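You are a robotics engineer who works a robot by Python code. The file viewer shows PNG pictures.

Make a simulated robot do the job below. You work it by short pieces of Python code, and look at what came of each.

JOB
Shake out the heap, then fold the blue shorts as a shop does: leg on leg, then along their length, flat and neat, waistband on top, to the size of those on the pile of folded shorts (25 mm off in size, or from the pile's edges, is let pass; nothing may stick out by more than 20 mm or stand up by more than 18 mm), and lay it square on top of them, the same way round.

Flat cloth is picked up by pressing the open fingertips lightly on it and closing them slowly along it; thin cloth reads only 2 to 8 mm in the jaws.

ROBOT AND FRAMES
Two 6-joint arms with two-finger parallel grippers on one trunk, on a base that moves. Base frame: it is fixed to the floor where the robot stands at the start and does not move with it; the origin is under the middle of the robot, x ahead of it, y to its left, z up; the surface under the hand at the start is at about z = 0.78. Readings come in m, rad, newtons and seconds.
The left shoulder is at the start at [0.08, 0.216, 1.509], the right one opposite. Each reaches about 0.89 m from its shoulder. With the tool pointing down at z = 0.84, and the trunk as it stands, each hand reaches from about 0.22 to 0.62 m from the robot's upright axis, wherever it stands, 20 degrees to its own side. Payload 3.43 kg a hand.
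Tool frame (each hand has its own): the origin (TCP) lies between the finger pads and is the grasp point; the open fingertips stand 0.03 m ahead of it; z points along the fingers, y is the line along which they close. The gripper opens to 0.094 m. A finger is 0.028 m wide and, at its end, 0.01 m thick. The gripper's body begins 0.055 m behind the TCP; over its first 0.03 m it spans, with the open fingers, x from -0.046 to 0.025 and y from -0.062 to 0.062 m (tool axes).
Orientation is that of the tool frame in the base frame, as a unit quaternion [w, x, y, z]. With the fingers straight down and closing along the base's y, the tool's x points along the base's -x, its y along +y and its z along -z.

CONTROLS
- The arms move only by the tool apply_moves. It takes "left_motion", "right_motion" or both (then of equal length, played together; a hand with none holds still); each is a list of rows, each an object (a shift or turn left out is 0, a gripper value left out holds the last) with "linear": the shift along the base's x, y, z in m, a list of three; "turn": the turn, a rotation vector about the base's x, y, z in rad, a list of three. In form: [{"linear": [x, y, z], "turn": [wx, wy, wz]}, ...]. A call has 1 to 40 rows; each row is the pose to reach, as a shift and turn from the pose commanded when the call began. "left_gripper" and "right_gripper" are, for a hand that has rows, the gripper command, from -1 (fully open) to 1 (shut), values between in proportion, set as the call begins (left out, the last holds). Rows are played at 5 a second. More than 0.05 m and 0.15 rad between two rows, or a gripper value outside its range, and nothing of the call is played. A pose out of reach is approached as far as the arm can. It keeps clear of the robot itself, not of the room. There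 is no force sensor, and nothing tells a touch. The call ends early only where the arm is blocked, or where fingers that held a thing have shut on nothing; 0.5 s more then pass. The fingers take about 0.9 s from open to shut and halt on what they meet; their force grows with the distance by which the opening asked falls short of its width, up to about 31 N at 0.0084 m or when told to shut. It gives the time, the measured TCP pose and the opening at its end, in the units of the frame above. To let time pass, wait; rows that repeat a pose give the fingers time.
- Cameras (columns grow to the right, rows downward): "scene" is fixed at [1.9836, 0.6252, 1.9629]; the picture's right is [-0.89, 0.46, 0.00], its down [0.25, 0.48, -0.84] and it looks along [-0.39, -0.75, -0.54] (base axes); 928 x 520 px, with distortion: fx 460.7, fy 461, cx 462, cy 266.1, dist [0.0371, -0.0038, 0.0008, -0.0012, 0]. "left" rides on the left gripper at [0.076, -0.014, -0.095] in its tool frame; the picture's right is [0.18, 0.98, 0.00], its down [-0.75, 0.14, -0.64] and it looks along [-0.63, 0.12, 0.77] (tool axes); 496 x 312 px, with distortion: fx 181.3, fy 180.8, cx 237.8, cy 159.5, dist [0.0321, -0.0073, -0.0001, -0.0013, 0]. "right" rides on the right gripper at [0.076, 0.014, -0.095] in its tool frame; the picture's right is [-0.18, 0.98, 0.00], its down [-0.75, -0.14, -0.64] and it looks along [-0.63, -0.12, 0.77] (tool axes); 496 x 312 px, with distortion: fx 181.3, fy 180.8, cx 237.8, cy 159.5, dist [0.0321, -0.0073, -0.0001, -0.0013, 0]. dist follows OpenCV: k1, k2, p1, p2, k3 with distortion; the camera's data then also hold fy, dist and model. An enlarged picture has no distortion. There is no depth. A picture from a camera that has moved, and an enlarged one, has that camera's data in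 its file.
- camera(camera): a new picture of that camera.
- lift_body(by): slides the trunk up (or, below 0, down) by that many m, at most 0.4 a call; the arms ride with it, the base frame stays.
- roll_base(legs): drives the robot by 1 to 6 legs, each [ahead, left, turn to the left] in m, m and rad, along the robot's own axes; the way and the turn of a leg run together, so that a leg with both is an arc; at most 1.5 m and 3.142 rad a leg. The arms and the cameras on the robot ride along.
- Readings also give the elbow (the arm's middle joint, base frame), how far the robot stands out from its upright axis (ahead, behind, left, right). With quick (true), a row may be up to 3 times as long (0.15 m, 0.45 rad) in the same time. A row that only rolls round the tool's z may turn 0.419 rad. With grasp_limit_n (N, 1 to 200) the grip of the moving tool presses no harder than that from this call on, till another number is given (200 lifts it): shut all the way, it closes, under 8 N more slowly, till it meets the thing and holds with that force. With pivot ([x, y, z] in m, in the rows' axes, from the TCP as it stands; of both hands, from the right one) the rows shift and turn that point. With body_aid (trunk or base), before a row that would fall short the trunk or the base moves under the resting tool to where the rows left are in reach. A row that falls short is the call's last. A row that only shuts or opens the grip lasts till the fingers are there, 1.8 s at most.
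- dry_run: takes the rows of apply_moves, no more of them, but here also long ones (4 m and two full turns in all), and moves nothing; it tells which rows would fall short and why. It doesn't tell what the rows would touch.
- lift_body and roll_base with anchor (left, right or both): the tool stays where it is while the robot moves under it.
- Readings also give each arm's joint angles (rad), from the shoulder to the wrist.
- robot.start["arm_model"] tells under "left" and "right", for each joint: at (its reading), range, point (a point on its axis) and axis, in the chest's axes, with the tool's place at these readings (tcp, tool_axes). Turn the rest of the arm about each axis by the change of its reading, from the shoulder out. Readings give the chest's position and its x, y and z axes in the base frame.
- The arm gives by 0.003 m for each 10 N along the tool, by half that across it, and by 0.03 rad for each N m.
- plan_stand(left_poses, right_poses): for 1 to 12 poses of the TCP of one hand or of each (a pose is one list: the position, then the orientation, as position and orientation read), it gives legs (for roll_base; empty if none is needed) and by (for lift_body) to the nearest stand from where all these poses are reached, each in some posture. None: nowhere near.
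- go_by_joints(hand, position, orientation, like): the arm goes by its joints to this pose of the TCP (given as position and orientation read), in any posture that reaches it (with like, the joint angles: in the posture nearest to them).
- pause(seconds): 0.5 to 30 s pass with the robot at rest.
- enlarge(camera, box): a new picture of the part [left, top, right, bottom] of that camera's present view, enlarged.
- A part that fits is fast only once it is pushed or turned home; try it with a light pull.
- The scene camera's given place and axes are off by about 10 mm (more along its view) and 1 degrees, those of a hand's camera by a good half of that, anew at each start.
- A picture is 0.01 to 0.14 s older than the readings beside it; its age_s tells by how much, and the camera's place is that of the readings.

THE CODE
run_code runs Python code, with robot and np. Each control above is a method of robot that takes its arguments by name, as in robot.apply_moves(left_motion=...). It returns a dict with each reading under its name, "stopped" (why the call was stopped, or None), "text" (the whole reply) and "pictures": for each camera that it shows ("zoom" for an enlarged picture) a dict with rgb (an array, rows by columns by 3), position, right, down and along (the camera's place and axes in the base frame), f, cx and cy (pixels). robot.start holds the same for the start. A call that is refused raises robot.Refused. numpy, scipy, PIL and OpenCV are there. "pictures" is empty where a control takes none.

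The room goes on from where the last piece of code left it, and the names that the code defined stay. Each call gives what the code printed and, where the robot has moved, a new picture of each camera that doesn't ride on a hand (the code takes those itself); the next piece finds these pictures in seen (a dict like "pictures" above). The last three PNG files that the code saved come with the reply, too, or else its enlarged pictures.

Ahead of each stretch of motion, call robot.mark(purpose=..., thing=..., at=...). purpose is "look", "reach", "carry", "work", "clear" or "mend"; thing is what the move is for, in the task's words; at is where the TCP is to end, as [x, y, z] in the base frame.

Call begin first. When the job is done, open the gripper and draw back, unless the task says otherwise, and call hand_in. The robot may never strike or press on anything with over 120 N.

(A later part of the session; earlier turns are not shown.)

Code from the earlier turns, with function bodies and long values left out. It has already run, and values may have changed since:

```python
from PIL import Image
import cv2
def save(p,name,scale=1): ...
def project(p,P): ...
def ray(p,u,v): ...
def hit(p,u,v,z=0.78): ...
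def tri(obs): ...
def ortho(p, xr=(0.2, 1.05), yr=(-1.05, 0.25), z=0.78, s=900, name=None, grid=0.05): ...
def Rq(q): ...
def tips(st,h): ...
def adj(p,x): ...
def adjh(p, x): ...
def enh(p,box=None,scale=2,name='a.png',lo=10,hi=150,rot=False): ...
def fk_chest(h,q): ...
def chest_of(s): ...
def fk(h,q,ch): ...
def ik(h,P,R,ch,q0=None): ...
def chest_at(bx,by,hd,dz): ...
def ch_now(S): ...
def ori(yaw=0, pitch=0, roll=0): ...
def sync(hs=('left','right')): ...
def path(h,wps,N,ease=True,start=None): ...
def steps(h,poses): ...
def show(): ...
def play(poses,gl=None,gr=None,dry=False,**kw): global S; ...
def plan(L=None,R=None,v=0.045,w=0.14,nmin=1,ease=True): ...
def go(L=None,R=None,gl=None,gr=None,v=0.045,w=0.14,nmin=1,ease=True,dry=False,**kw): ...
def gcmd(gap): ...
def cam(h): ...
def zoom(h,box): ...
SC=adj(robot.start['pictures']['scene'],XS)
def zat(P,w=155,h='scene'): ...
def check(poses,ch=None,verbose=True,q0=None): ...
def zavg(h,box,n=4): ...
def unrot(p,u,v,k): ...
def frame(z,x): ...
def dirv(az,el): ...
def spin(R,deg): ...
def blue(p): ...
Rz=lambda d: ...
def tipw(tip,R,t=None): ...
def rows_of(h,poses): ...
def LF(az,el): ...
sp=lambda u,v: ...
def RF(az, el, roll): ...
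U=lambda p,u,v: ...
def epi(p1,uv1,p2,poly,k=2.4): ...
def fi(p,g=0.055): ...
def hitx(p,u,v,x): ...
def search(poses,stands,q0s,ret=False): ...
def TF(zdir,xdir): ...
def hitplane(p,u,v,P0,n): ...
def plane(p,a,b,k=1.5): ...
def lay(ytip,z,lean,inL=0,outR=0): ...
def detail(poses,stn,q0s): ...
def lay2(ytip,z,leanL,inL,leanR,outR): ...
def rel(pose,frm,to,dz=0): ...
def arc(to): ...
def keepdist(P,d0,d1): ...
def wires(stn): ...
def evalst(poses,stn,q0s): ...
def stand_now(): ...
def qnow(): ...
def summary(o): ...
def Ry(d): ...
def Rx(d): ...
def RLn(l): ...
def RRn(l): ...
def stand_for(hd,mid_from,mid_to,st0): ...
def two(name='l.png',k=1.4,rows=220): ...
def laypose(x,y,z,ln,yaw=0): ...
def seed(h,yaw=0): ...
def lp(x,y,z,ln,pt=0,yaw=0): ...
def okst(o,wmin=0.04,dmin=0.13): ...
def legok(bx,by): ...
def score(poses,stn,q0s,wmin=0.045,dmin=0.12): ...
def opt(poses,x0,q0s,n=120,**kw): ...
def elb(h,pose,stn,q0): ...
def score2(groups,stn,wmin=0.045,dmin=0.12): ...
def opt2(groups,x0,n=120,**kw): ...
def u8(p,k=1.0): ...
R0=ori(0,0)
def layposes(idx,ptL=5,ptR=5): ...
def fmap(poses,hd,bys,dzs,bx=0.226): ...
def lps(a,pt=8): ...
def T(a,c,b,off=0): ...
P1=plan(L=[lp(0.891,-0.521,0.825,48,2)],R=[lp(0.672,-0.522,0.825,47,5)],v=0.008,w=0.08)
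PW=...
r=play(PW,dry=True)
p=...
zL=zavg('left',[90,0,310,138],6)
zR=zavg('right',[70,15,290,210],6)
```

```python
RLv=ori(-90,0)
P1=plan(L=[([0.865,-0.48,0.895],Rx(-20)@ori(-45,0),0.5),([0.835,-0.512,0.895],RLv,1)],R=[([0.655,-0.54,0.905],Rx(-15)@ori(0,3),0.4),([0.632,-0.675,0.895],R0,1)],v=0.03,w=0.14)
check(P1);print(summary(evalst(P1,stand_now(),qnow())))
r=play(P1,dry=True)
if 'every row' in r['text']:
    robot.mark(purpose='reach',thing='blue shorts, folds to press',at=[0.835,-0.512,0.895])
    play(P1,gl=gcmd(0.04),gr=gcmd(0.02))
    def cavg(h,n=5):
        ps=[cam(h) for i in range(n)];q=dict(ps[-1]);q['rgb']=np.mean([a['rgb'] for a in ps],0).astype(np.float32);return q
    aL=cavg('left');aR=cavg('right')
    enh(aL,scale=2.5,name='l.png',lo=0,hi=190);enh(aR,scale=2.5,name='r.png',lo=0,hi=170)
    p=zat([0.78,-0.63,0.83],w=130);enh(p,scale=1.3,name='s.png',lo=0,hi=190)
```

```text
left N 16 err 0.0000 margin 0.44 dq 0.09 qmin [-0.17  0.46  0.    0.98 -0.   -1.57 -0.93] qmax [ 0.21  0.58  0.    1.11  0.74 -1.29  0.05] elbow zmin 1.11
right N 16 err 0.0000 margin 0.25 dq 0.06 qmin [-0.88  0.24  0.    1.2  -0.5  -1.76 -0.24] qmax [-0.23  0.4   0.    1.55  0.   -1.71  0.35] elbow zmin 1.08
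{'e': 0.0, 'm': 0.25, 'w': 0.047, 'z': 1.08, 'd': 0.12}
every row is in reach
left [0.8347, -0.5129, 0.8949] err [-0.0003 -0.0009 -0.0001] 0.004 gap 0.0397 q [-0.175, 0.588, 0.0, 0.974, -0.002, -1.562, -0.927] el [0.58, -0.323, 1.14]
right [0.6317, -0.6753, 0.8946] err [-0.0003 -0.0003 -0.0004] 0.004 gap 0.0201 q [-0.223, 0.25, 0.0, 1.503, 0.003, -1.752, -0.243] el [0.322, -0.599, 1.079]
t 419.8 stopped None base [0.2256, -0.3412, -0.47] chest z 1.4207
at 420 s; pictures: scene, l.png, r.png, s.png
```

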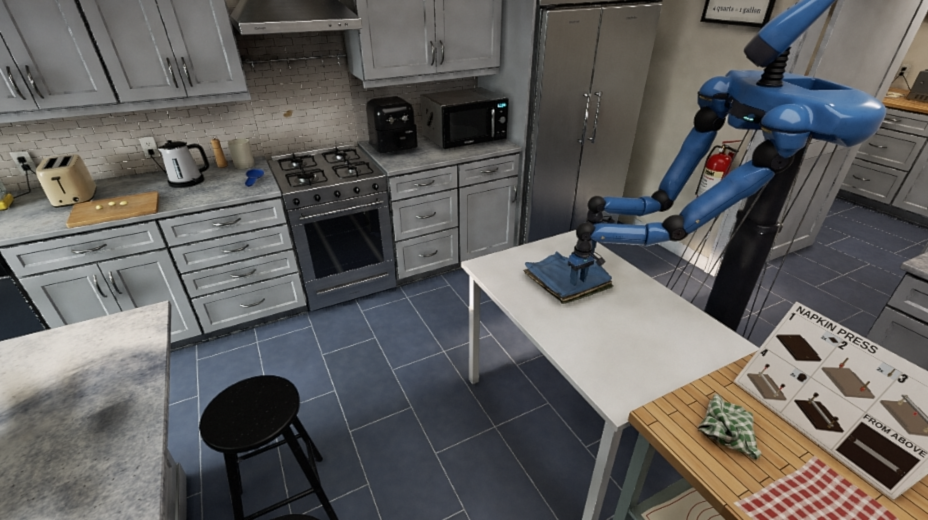

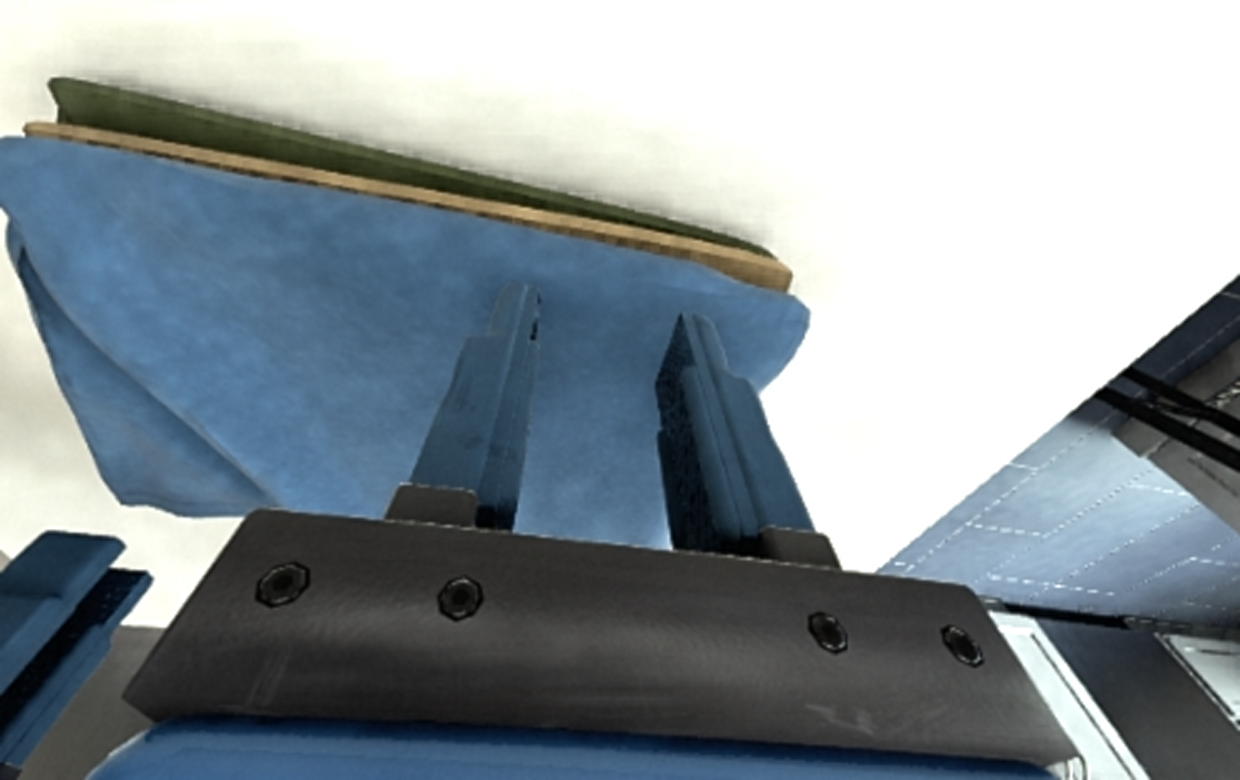

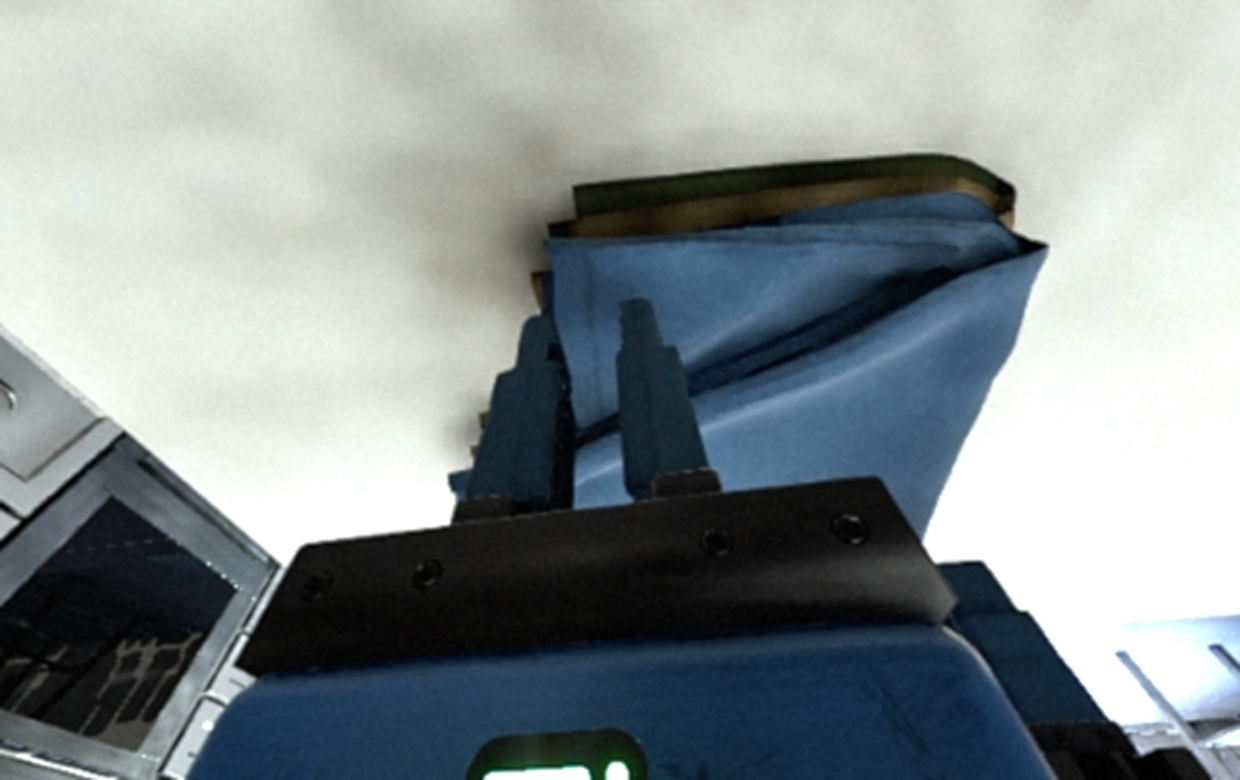

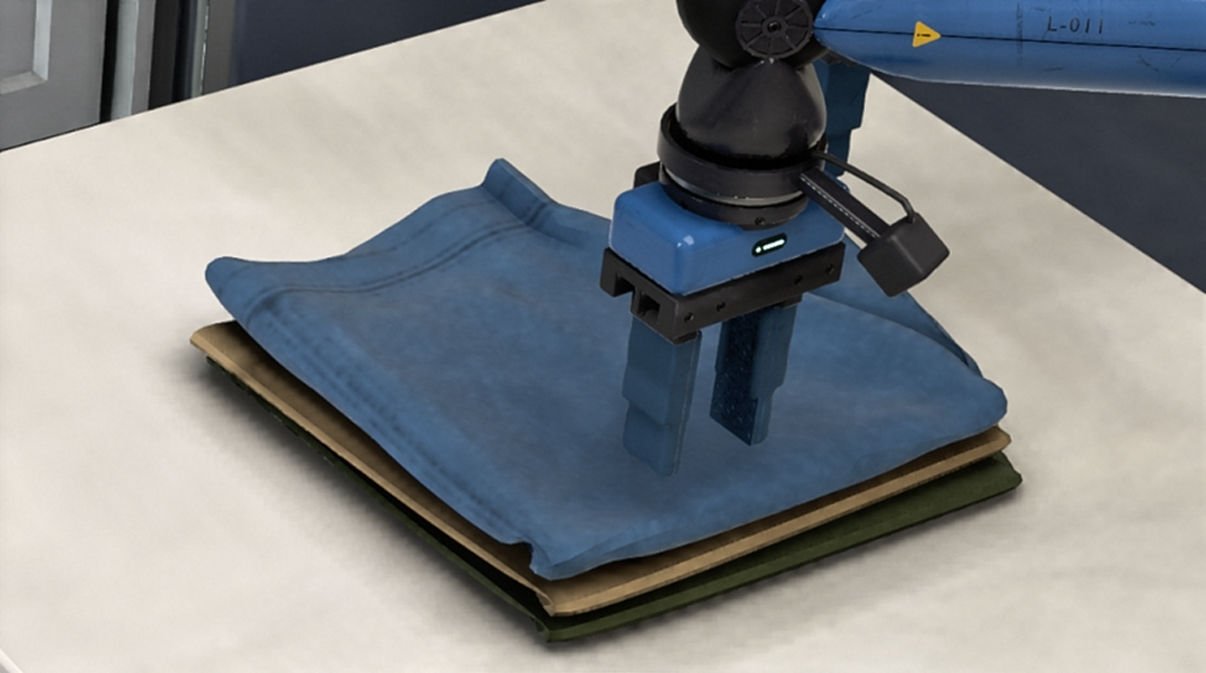

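```python
from scipy.ndimage import gaussian_filter as gf
def orthof(p,xr,yr,z,s):
    H=int((xr[1]-xr[0])*s);W=int((yr[1]-yr[0])*s)
    X=xr[1]-np.arange(H)/s;Y=yr[1]-np.arange(W)/s
    P=np.stack([X[:,None]+0*Y[None],Y[None]+0*X[:,None],np.full((H,W),z)],-1)
    uv=project(p,P).astype(np.float32);im=p['rgb'].astype(np.float32)
    o=cv2.remap(im,uv[...,0],uv[...,1],cv2.INTER_LINEAR)
    m=(o[...,2]>o[...,0]*1.35)&(o[...,2]>25)
    return np.log(o.sum(-1)+20),m
def sweep(pairs,xr=(0.59,0.94),yr=(-0.80,-0.48),s=700,zs=np.arange(0.805,0.856,0.0015),win=9):
    C=[]
    for z in zs:
        cache={};tot=0;wt=0
        for a,b in pairs:
            for q in(a,b):
                if id(q) not in cache:
                    g,m=orthof(q,xr,yr,z,s);m=cv2.erode(m.astype(np.uint8),np.ones((3,3)))>0;mf=m.astype(np.float32)
                    hp=(gf(g*mf,0.9)/(gf(mf,0.9)+1e-3)-gf(g*mf,4)/(gf(mf,4)+1e-3))*mf;hp=np.clip(hp,-0.04,0.04);cache[id(q)]=(hp,mf)
            (A,ma),(B,mb)=cache[id(a)],cache[id(b)];m=ma*mb
            n=gf(A*B*m,win)/np.sqrt(gf(A*A*m,win)*gf(B*B*m,win)+1e-12);w=(gf(m,win)>0.35)*m
            tot=tot+n*w;wt=wt+w
        C.append(tot/np.maximum(wt,1))
    C=np.array(C);return zs[C.argmax(0)],C.max(0)
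def showmap(Z,Q,name,xr=(0.59,0.94),yr=(-0.80,-0.48),s=700,th=0.35):
    im=cv2.applyColorMap(np.clip((Z-0.805)/0.05*255,0,255).astype(np.uint8),cv2.COLORMAP_JET)[...,::-1].copy();im[Q<th]=60
    k=4;im=cv2.resize(im,None,fx=k,fy=k,interpolation=cv2.INTER_NEAREST)
    for x in np.arange(0.61,0.93,0.025):
        for y in np.arange(-0.785,-0.49,0.025):
            i,j=int((xr[1]-x)*s),int((yr[1]-y)*s)
            if Q[i,j]>=th: cv2.putText(im,'%d'%round((Z[i,j]-0.807)*1000),(j*k-10,i*k+5),0,0.55,(0,0,0),2)
    for x in np.arange(0.61,0.93,0.05): cv2.putText(im,'%.2f'%x,(0,int((xr[1]-x)*s*k)),0,0.45,(255,255,255),1)
    for y in np.arange(-0.785,-0.49,0.05): cv2.putText(im,'%.3f'%y,(int((yr[1]-y)*s*k)-25,12),0,0.45,(255,255,255),1)
    Image.fromarray(im).save(name)
zL2=zavg('left',[0,25,335,236],8)
u,v=project(SC,np.array([0.78,-0.63,0.83]));zS=zavg('scene',[u-55,v-31,u+55,v+31],8)
zR2=zavg('right',[200,60,430,215],8)
Z,Q=sweep([(zL,zL2)]);showmap(Z,Q,'h1.png')
Z,Q=sweep([(zS,zL2),(zS,zL),(zS,zR2),(zR,zR2),(zL2,zR2)]);showmap(Z,Q,'h2.png',th=0.25)
```

```text
at 420 s; pictures: h1.png, h2.png
```

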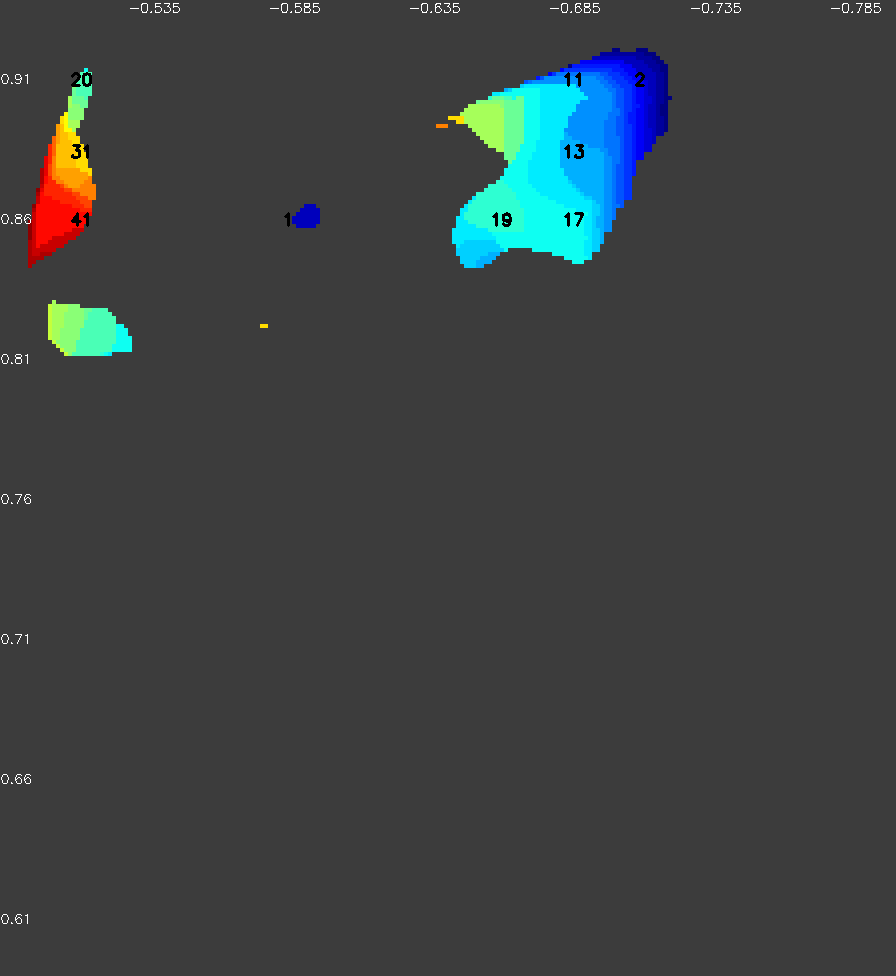

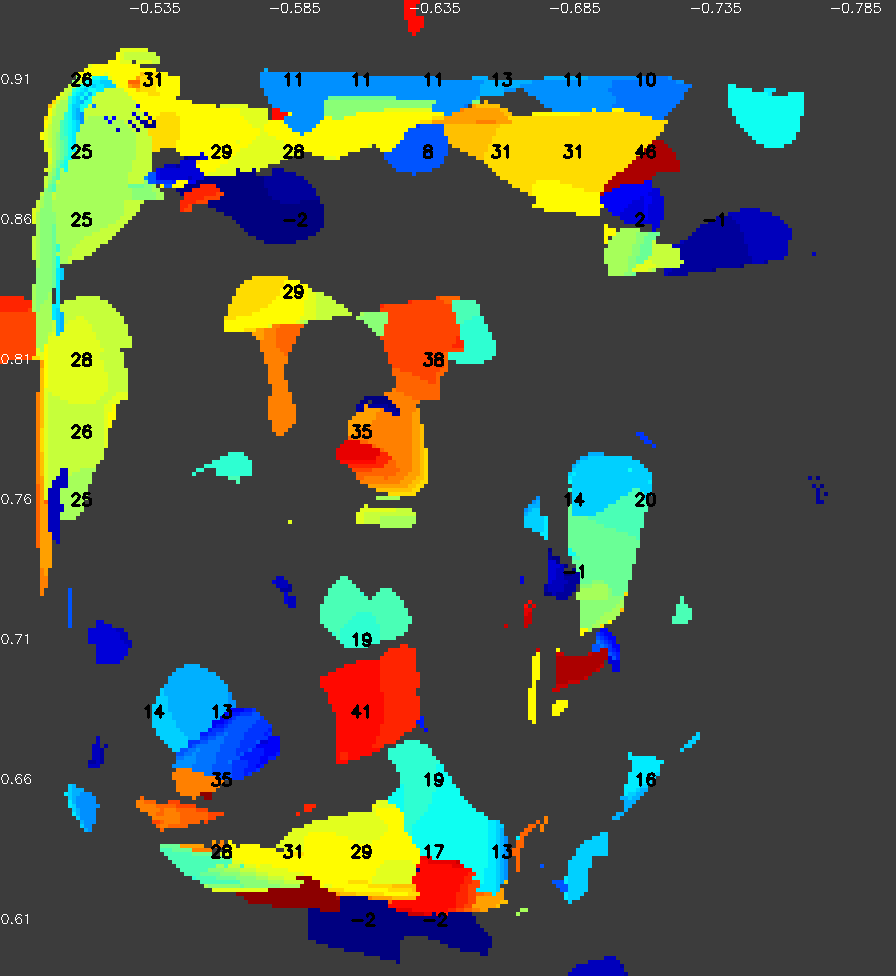

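```python
P1=plan(L=[([0.835,-0.511,0.862],RLv,0.5),([0.835,-0.511,0.841],RLv,1)],R=[([0.629,-0.668,0.858],R0,0.5),([0.629,-0.668,0.830],R0,1)],v=0.016,nmin=7)
r=play(P1,dry=True)
if 'every row' in r['text']:
    robot.mark(purpose='work',thing='blue shorts, press folds flat',at=[0.835,-0.511,0.841])
    play(P1)
    cL4=cam('left');cR4=cam('right');two(k=1.4)
    p=zat([0.78,-0.63,0.83],w=130);enh(p,scale=1.3,name='s.png',lo=0,hi=190)
```

```text
every row is in reach
left [0.8334, -0.511, 0.8505] err [-0.0016  0.      0.0095] 0.013 gap 0.0397 q [-0.171, 0.644, 0.0, 0.719, -0.002, -1.356, -0.929] el [0.593, -0.331, 1.154]
right [0.6282, -0.6681, 0.8458] err [-0.0008 -0.0001  0.0158] 0.017 gap 0.0201 q [-0.237, 0.243, 0.0, 1.347, -0.002, -1.58, -0.229] el [0.32, -0.597, 1.079]
t 421.6 stopped None base [0.2254, -0.3411, -0.47] chest z 1.4214
at 422 s; pictures: scene, l.png, s.png
```

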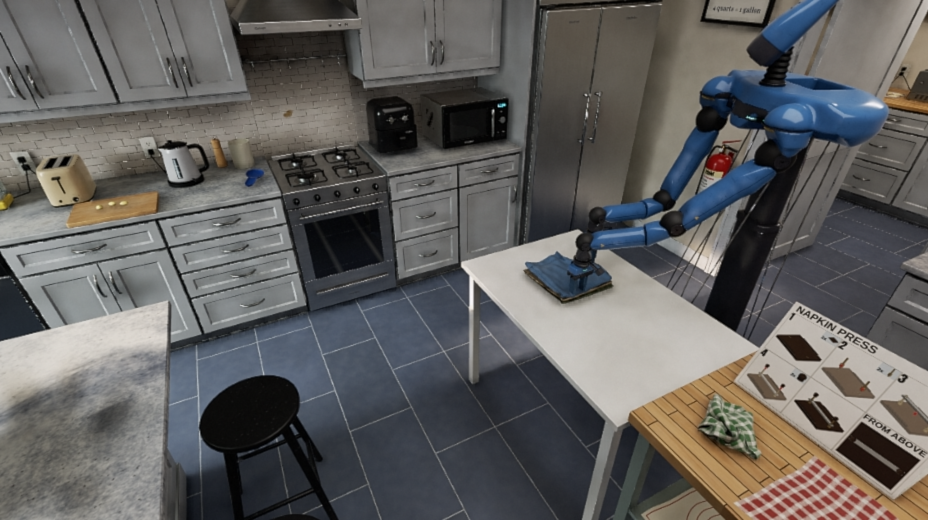

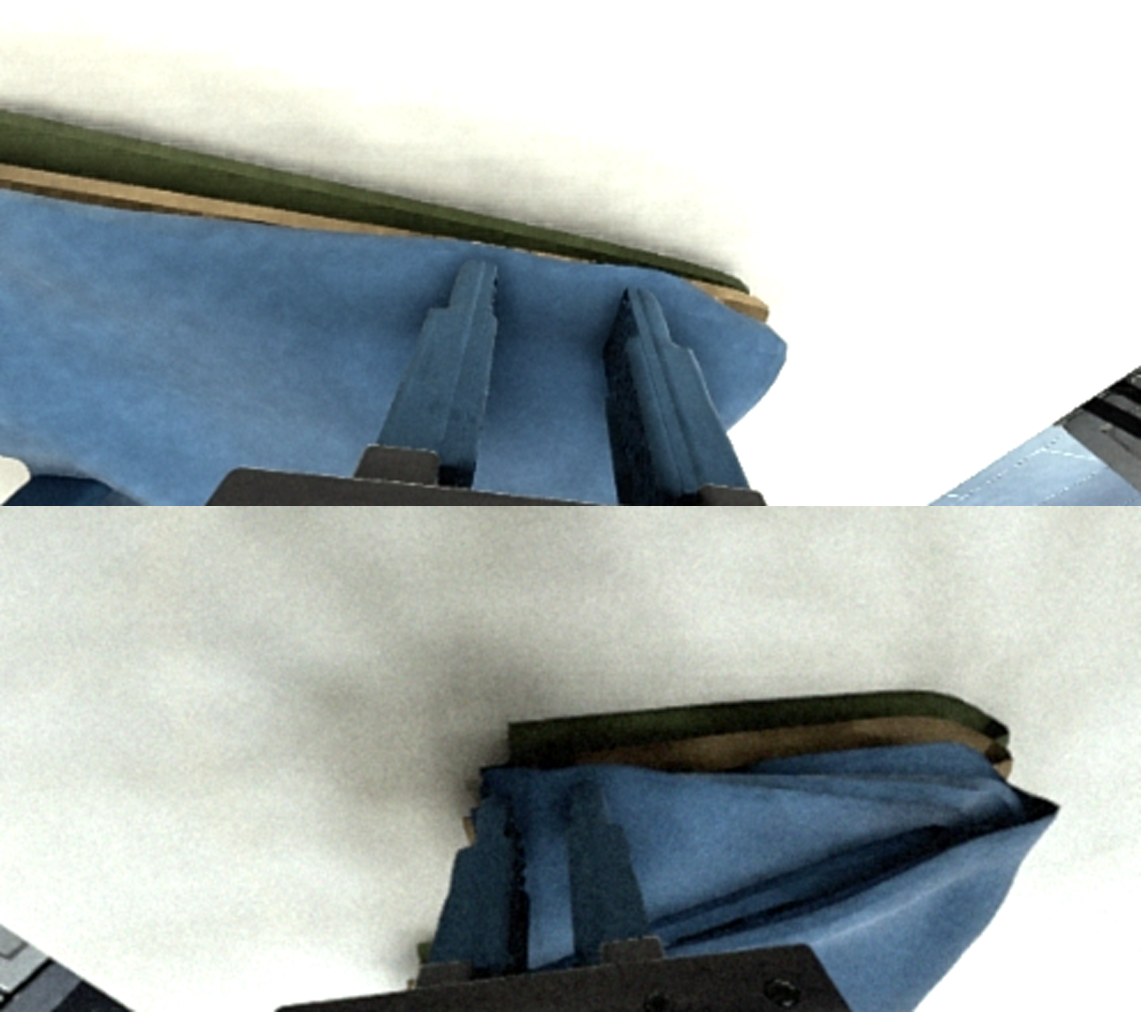

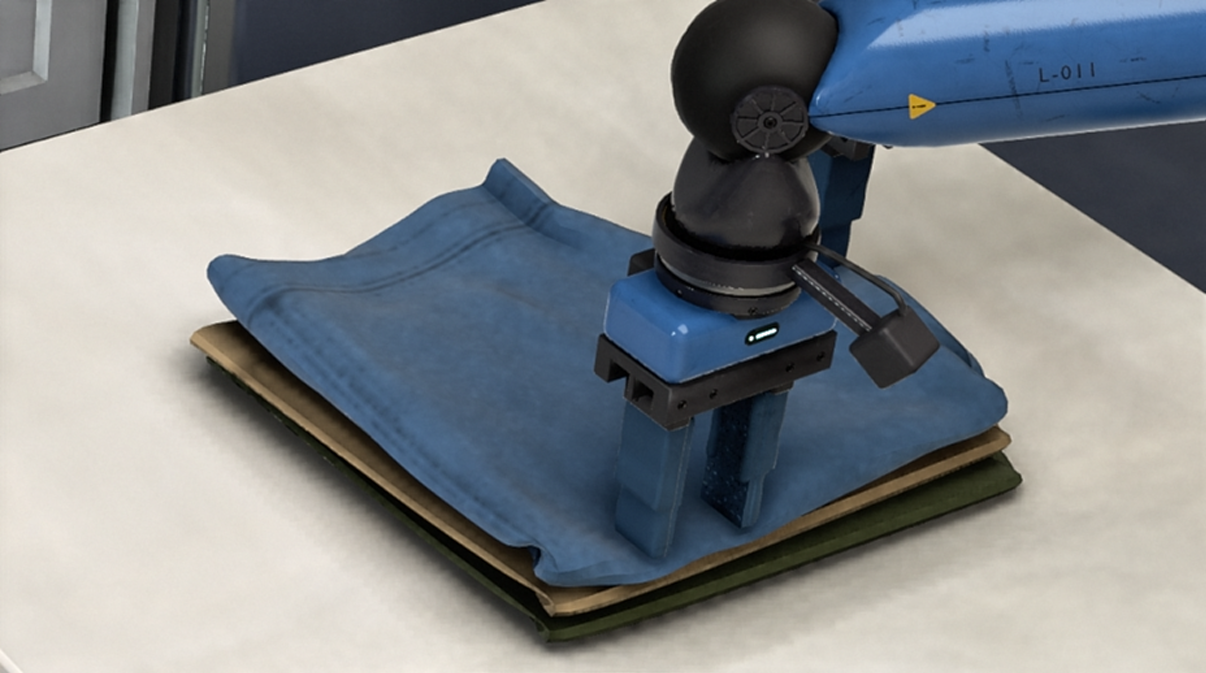

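```python
RW=Ry(10)@ori(0,0)
P1=plan(L=[([0.833,-0.511,0.875],RLv,0.3),([0.74,-0.511,0.882],RLv,0.85),([0.735,-0.511,0.875],RLv,1)],R=[([0.629,-0.669,0.875],R0,0.3),tipw([0.72,-0.74,0.868],RW,0.8),tipw([0.755,-0.752,0.86],RW,1)],v=0.03,nmin=7)
check(P1);print(summary(evalst(P1,stand_now(),qnow())))
r=play(P1,dry=True)
if 'every row' in r['text']:
    robot.mark(purpose='work',thing='blue shorts, press folds flat',at=[0.735,-0.511,0.875])
    play(P1,gr=gcmd(0.008))
    zR3=zavg('right',[130,30,400,200],5);enh(zR3,scale=2.5,name='r.png',lo=0,hi=150)
    cL4=cam('left');enh(cL4,scale=2.5,name='l.png',lo=0,hi=190)
    p=zat([0.78,-0.63,0.83],w=130);enh(p,scale=1.3,name='s.png',lo=0,hi=190)
```

```text
left N 12 err 0.0000 margin 0.33 dq 0.11 qmin [-0.29  0.33  0.    0.76 -0.   -1.68 -0.93] qmax [-0.17  0.63  0.    1.34 -0.   -1.39 -0.81] elbow zmin 1.09
right N 12 err 0.0000 margin 0.31 dq 0.09 qmin [-0.24  0.24  0.    0.96  0.   -1.7  -0.35] qmax [-0.13  0.58  0.    1.48  0.06 -1.38 -0.23] elbow zmin 1.08
{'e': 0.0, 'm': 0.31, 'w': 0.139, 'z': 1.08, 'd': 0.23}
every row is in reach
left [0.7346, -0.5118, 0.8752] err [-0.0004 -0.0008  0.0002] 0.003 gap 0.0397 q [-0.3, 0.33, 0.0, 1.328, -0.002, -1.656, -0.801] el [0.504, -0.29, 1.09]
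right [0.7489, -0.7526, 0.8895] err [-0.0009 -0.0006 -0.    ] 0.002 gap 0.0074 q [-0.124, 0.576, 0.0, 0.969, 0.061, -1.381, -0.351] el [0.415, -0.646, 1.137]
t 424.4 stopped None base [0.2256, -0.3412, -0.47] chest z 1.4206
at 424 s; pictures: scene, r.png, l.png, s.png
```

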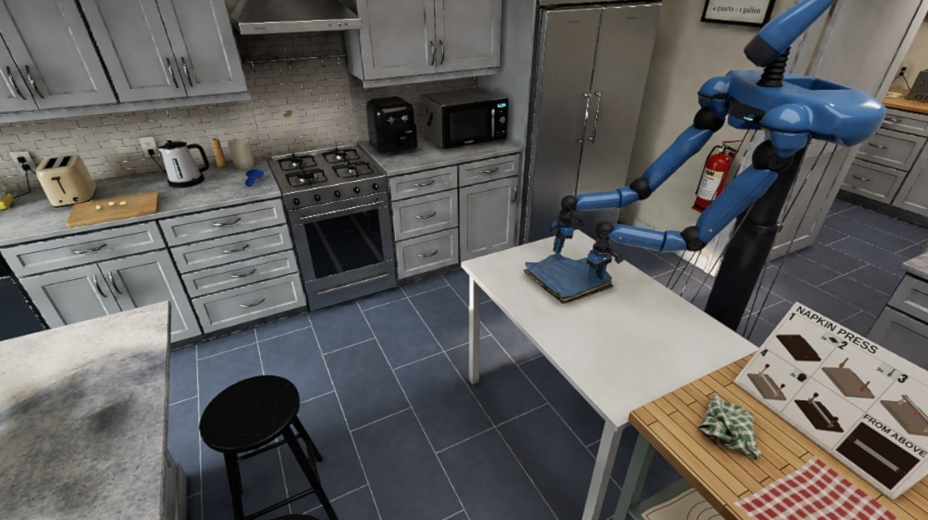

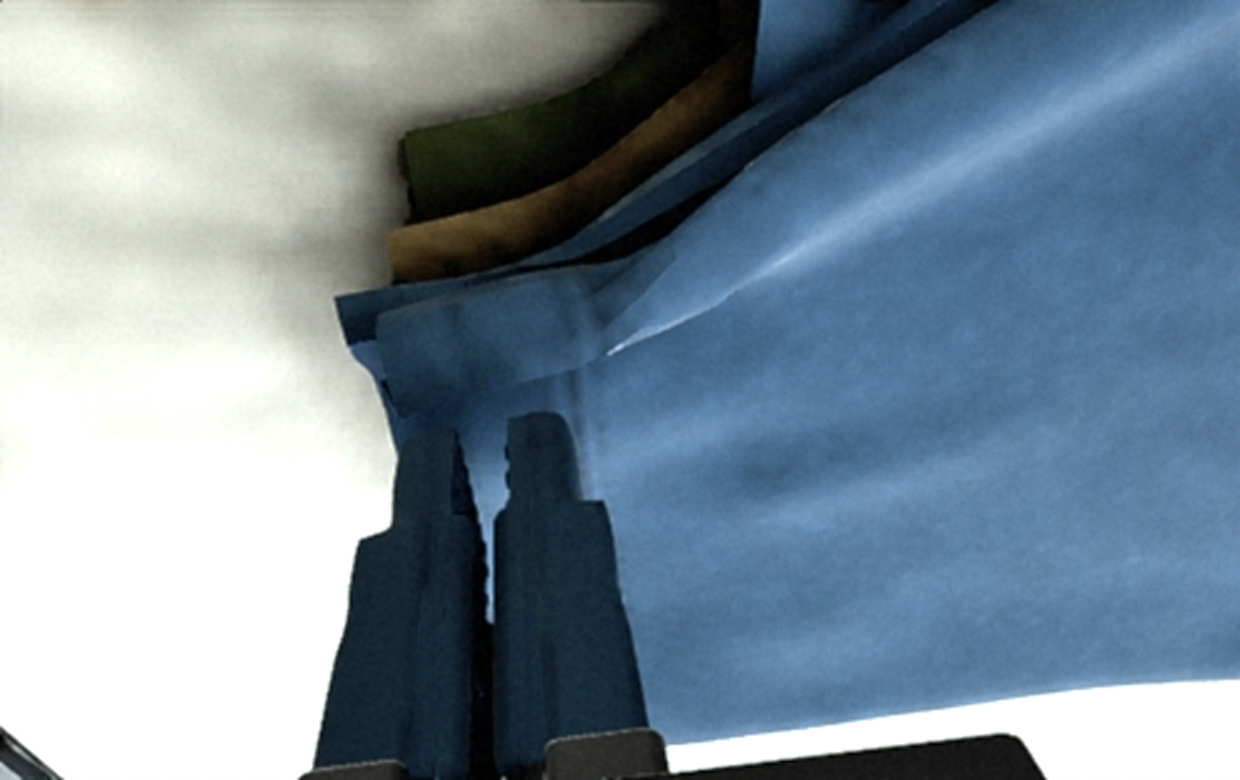

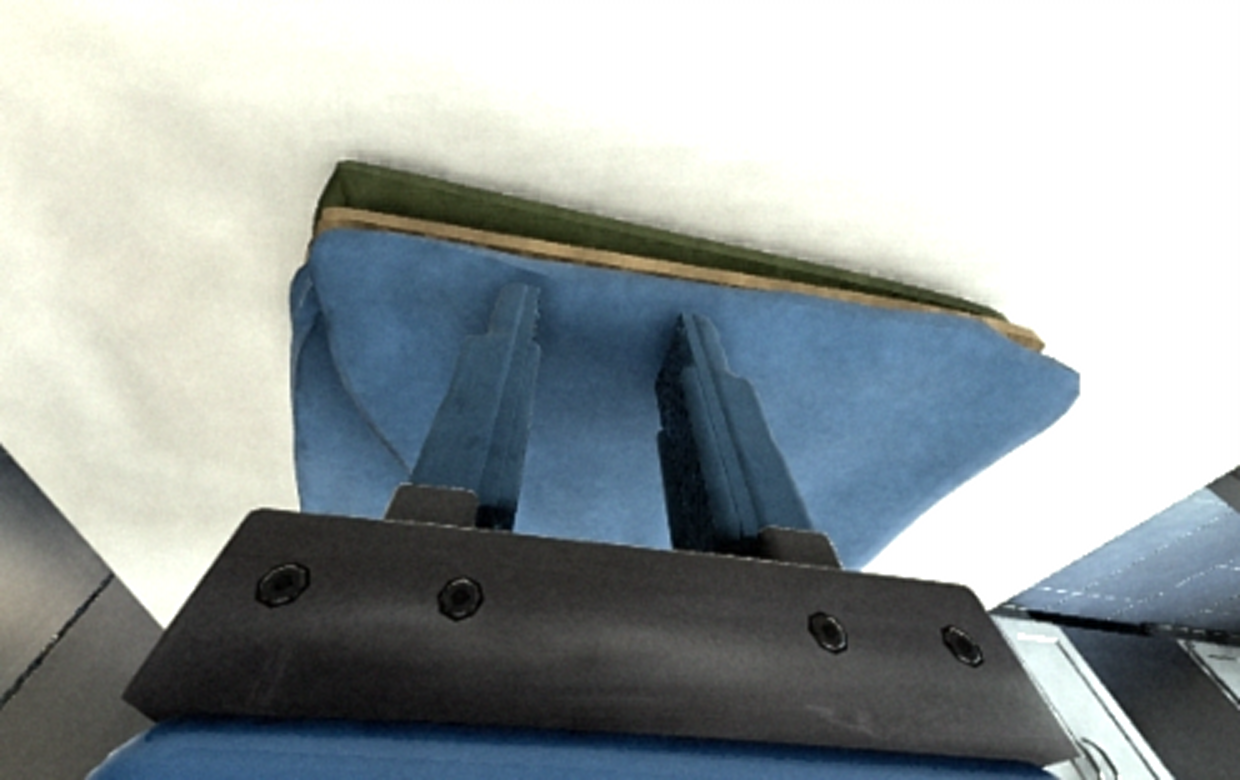

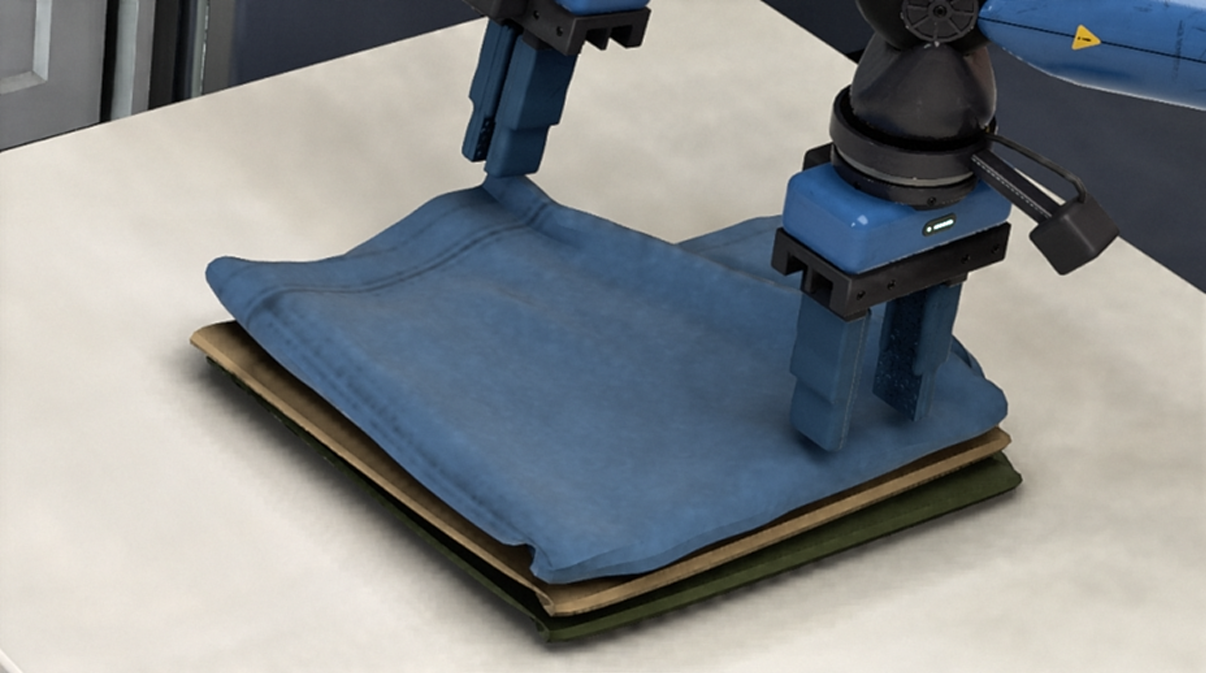

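```python
P1=plan(L=[([0.735,-0.513,0.858],RLv,0.5),([0.735,-0.513,0.8465],RLv,1)],R=[tipw([0.746,-0.755,0.838],RW,0.45),tipw([0.737,-0.755,0.826],RW,0.75),tipw([0.735,-0.755,0.8165],RW,1)],v=0.012,nmin=7)
r=play(P1,dry=True)
if 'every row' in r['text']:
    robot.mark(purpose='work',thing='blue shorts, press fold and waist corner flat',at=list(P1['right'][-1][0]))
    play(P1)
    zR3=zavg('right',[130,30,400,200],4);enh(zR3,scale=2.5,name='r.png',lo=0,hi=150)
```

```text
every row is in reach
left [0.734, -0.5138, 0.8507] err [-0.001  -0.0008  0.0042] 0.005 gap 0.0394 q [-0.304, 0.34, 0.0, 1.232, -0.002, -1.569, -0.796] el [0.506, -0.293, 1.092]
right [0.7293, -0.7551, 0.8481] err [-0.0005 -0.0001  0.0021] 0.004 gap 0.0074 q [-0.105, 0.543, 0.0, 0.89, 0.066, -1.267, -0.377] el [0.405, -0.646, 1.13]
t 426.2 stopped None base [0.2256, -0.3411, -0.47] chest z 1.4208
at 426 s; pictures: scene, r.png
```

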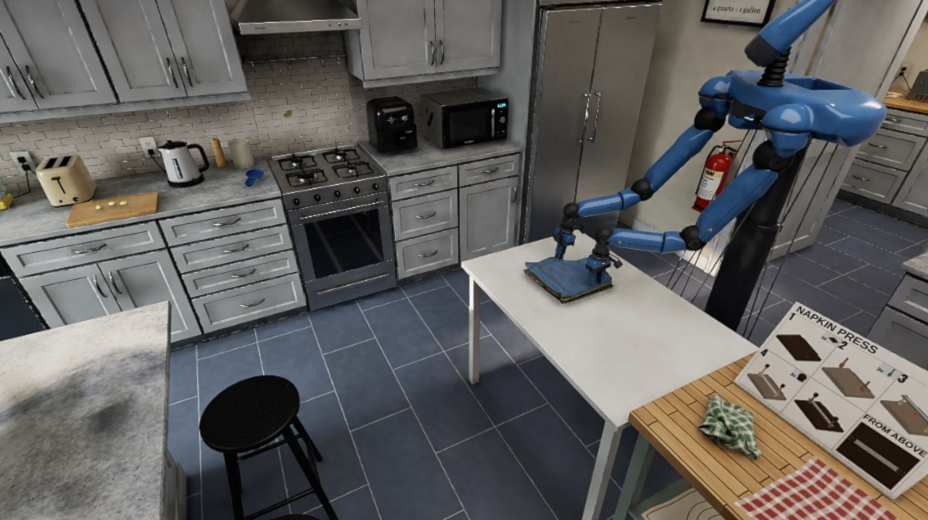

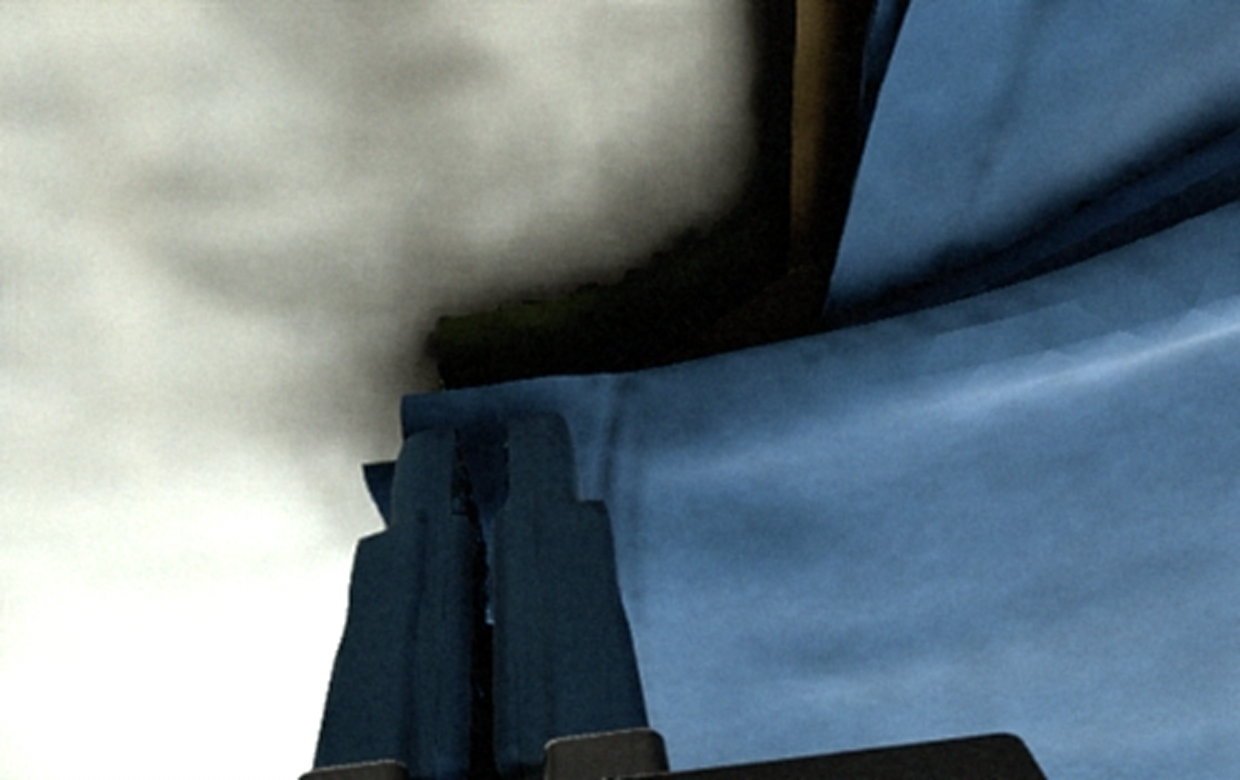

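```python
RSd=ori(22,0)
P1=plan(L=[([0.733,-0.513,0.875],RLv,0.3),([0.68,-0.515,0.885],RLv,1)],R=[tipw([0.734,-0.754,0.845],RW,0.3),([0.70,-0.69,0.895],RSd,1)],v=0.025,nmin=6)
print(summary(evalst(P1,stand_now(),qnow())))
r=play(P1,dry=True)
if 'every row' in r['text']:
    robot.mark(purpose='work',thing='blue shorts, press side seam and fold end',at=[0.70,-0.69,0.895])
    play(P1,gr=gcmd(0.05))
    aL=cavg('left');aR=cavg('right')
    enh(aL,scale=2.5,name='l.png',lo=0,hi=190);enh(aR,scale=2.5,name='r.png',lo=0,hi=170)
    p=zat([0.78,-0.63,0.83],w=130);enh(p,scale=1.3,name='s.png',lo=0,hi=190)
```

```text
{'e': 0.0, 'm': 0.27, 'w': 0.124, 'z': 1.07, 'd': 0.17}
every row is in reach
left [0.6798, -0.5159, 0.885] err [-0.0002 -0.0009  0.    ] 0.004 gap 0.0397 q [-0.394, 0.227, 0.0, 1.504, -0.002, -1.731, -0.707] el [0.471, -0.273, 1.076]
right [0.6998, -0.6912, 0.8947] err [-0.0002 -0.0012 -0.0003] 0.006 gap 0.0502 q [-0.227, 0.461, 0.0, 1.185, 0.003, -1.646, -0.621] el [0.389, -0.615, 1.113]
t 427.9 stopped None base [0.2256, -0.3412, -0.47] chest z 1.4207
at 428 s; pictures: scene, l.png, r.png, s.png
```

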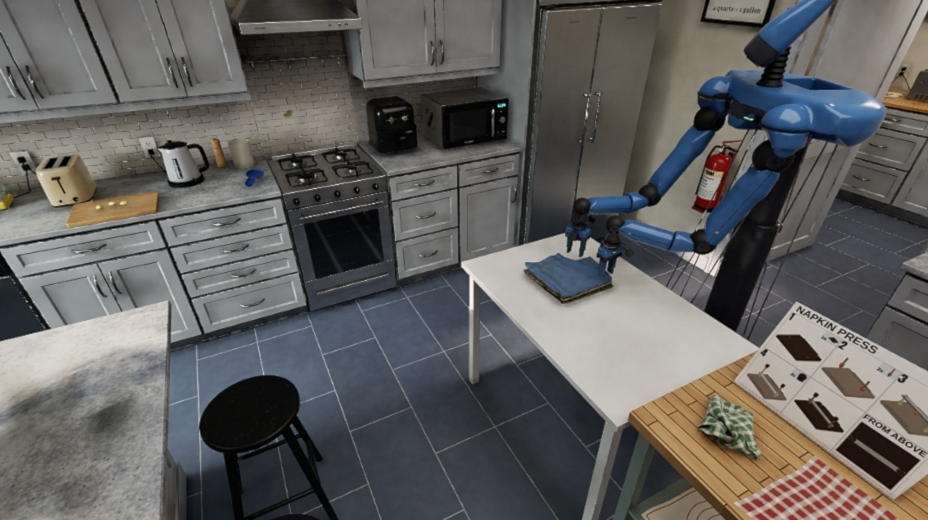

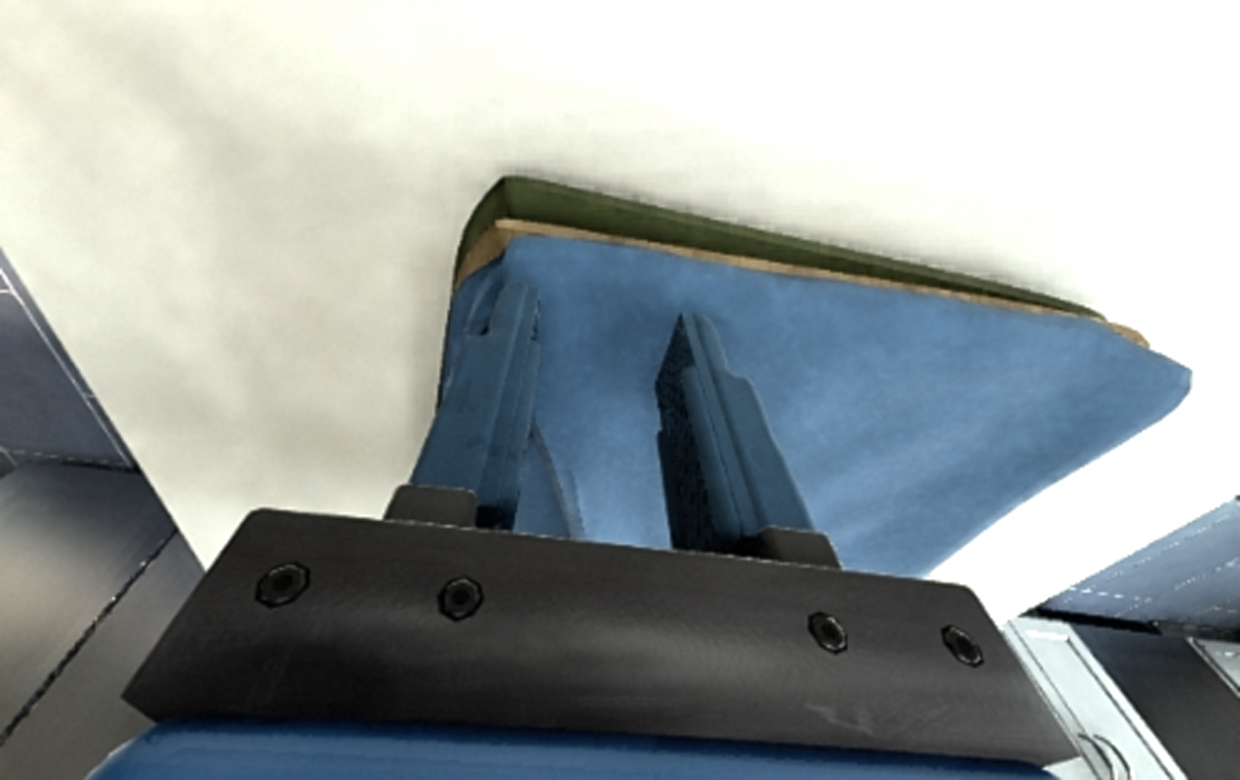

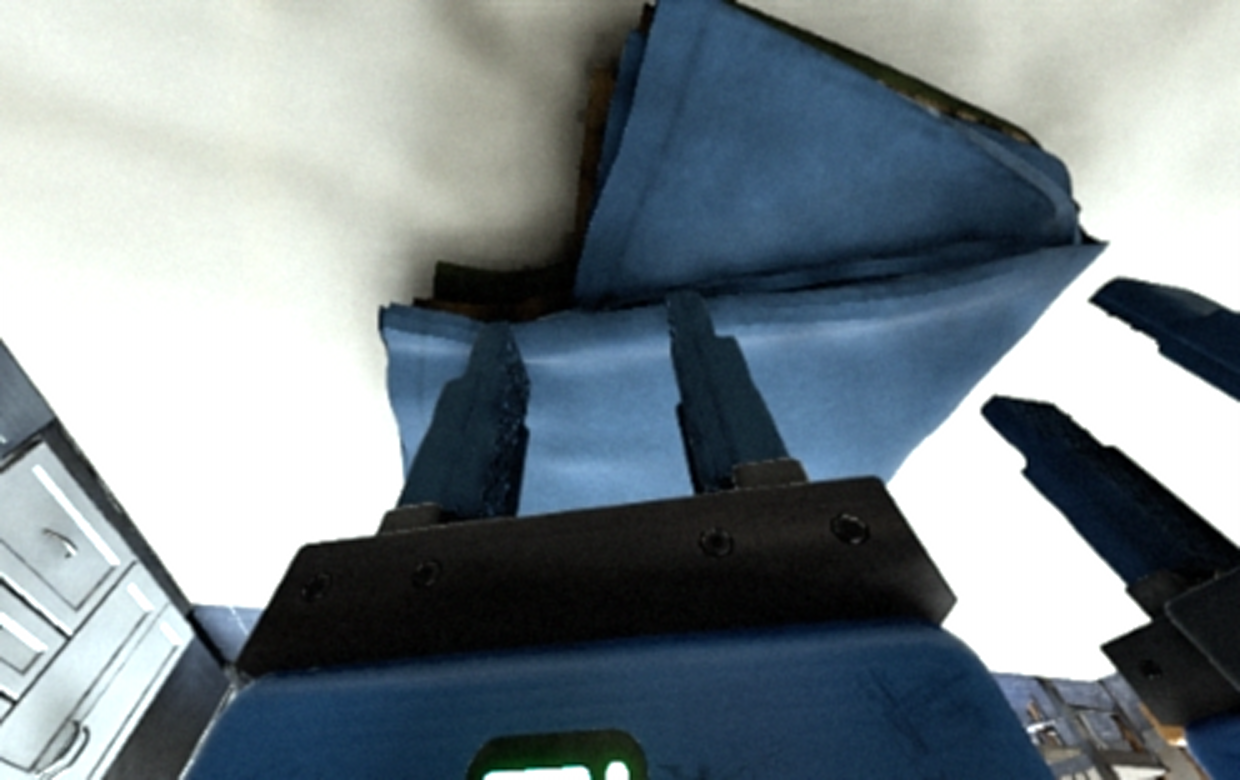

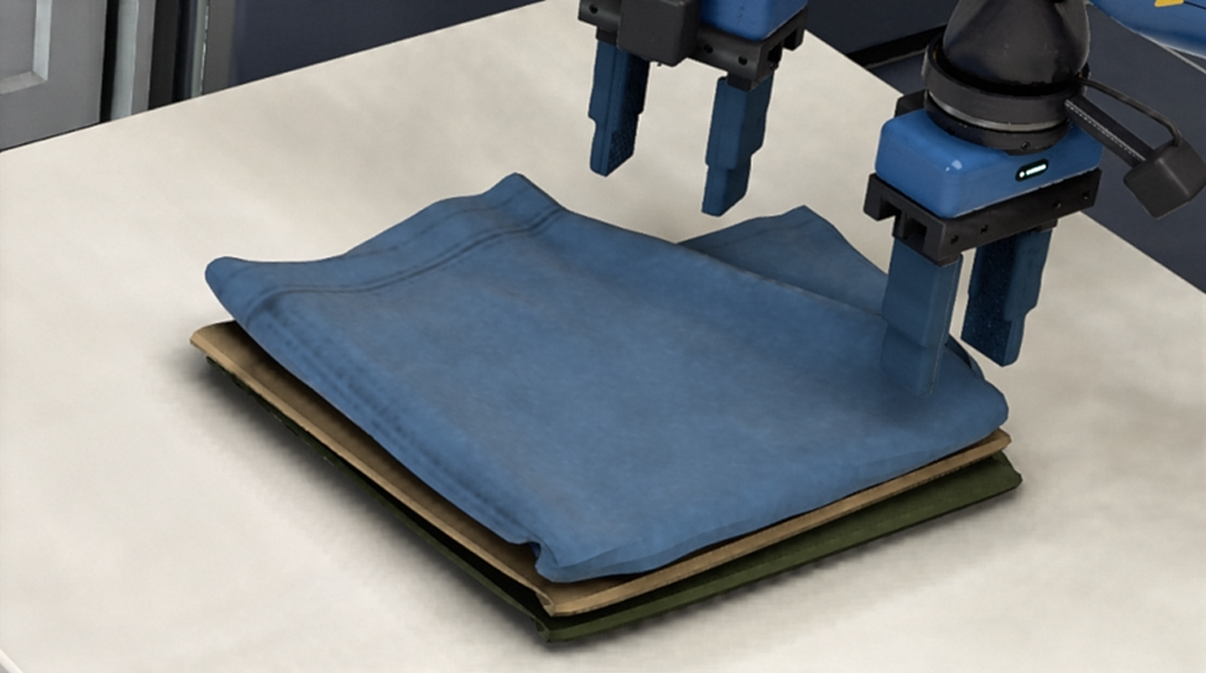

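```python
def T2(a,ka,ua,b,kb,ub):
    X,e=tri([(a,ua[0]/ka,ua[1]/ka),(b,ub[0]/kb,ub[1]/kb)]);return np.round(X,3),round(float(e[0]),4)
print('waist near',T2(p,1.3,(516,174),aR,2.5,(385,311)))
print('fold near end',T2(aL,2.5,(515,237),aR,2.5,(1107,243)),T2(p,1.3,(1005,400),aR,2.5,(1107,243)))
print('fold far end',T2(aL,2.5,(1190,372),p,1.3,(540,572)))
def curve(a,ka,A,b,kb,B):
    B=np.array(B,float);t=np.linspace(0,len(B)-1,200);Bi=np.stack([np.interp(t,np.arange(len(B)),B[:,i]) for i in(0,1)],1)
    for ua in A:
        rs=[tri([(a,ua[0]/ka,ua[1]/ka),(b,u/kb,v/kb)]) for u,v in Bi];X,e=min(rs,key=lambda r:r[1][0]);print('  ',ua,np.round(X,3),round(float(e[0]),4))
print('side seam');curve(p,1.3,[(600,221),(680,245),(760,274),(840,300)],aR,2.5,[(440,340),(520,358),(600,352),(700,338),(800,318),(900,296),(1000,272),(1100,247)])
curve(p,1.3,[(600,221),(680,245),(760,274),(840,300)],aR,2.5,[(440,312),(520,322),(600,310),(720,297),(800,290),(900,273),(1000,256),(1100,243)])
print('hem corner',[np.round(hit(p,804/1.3,206/1.3,z),3) for z in(0.82,0.825,0.83)])
```

```text
waist near (array([ 0.726, -0.769,  0.833]), 0.0008)
fold near end (array([ 0.651, -0.504,  0.819]), 0.0021) (array([ 0.649, -0.509,  0.826]), 0.0043)
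fold far end (array([ 0.922, -0.504,  0.83 ]), 0.0008)
side seam
   (600, 221) [ 0.727 -0.704  0.843] 0.0
   (680, 245) [ 0.711 -0.664  0.846] 0.0001
   (760, 274) [ 0.695 -0.626  0.846] 0.0002
   (840, 300) [ 0.677 -0.589  0.846] 0.0001
   (600, 221) [ 0.718 -0.714  0.834] 0.0002
   (680, 245) [ 0.702 -0.674  0.838] 0.0003
   (760, 274) [ 0.687 -0.632  0.84 ] 0.0002
   (840, 300) [ 0.672 -0.594  0.842] 0.0002
hem corner [array([ 0.603, -0.693,  0.82 ]), array([ 0.609, -0.687,  0.825]), array([ 0.615, -0.681,  0.83 ])]
at 428 s; pictures: none, as the robot has not moved
```

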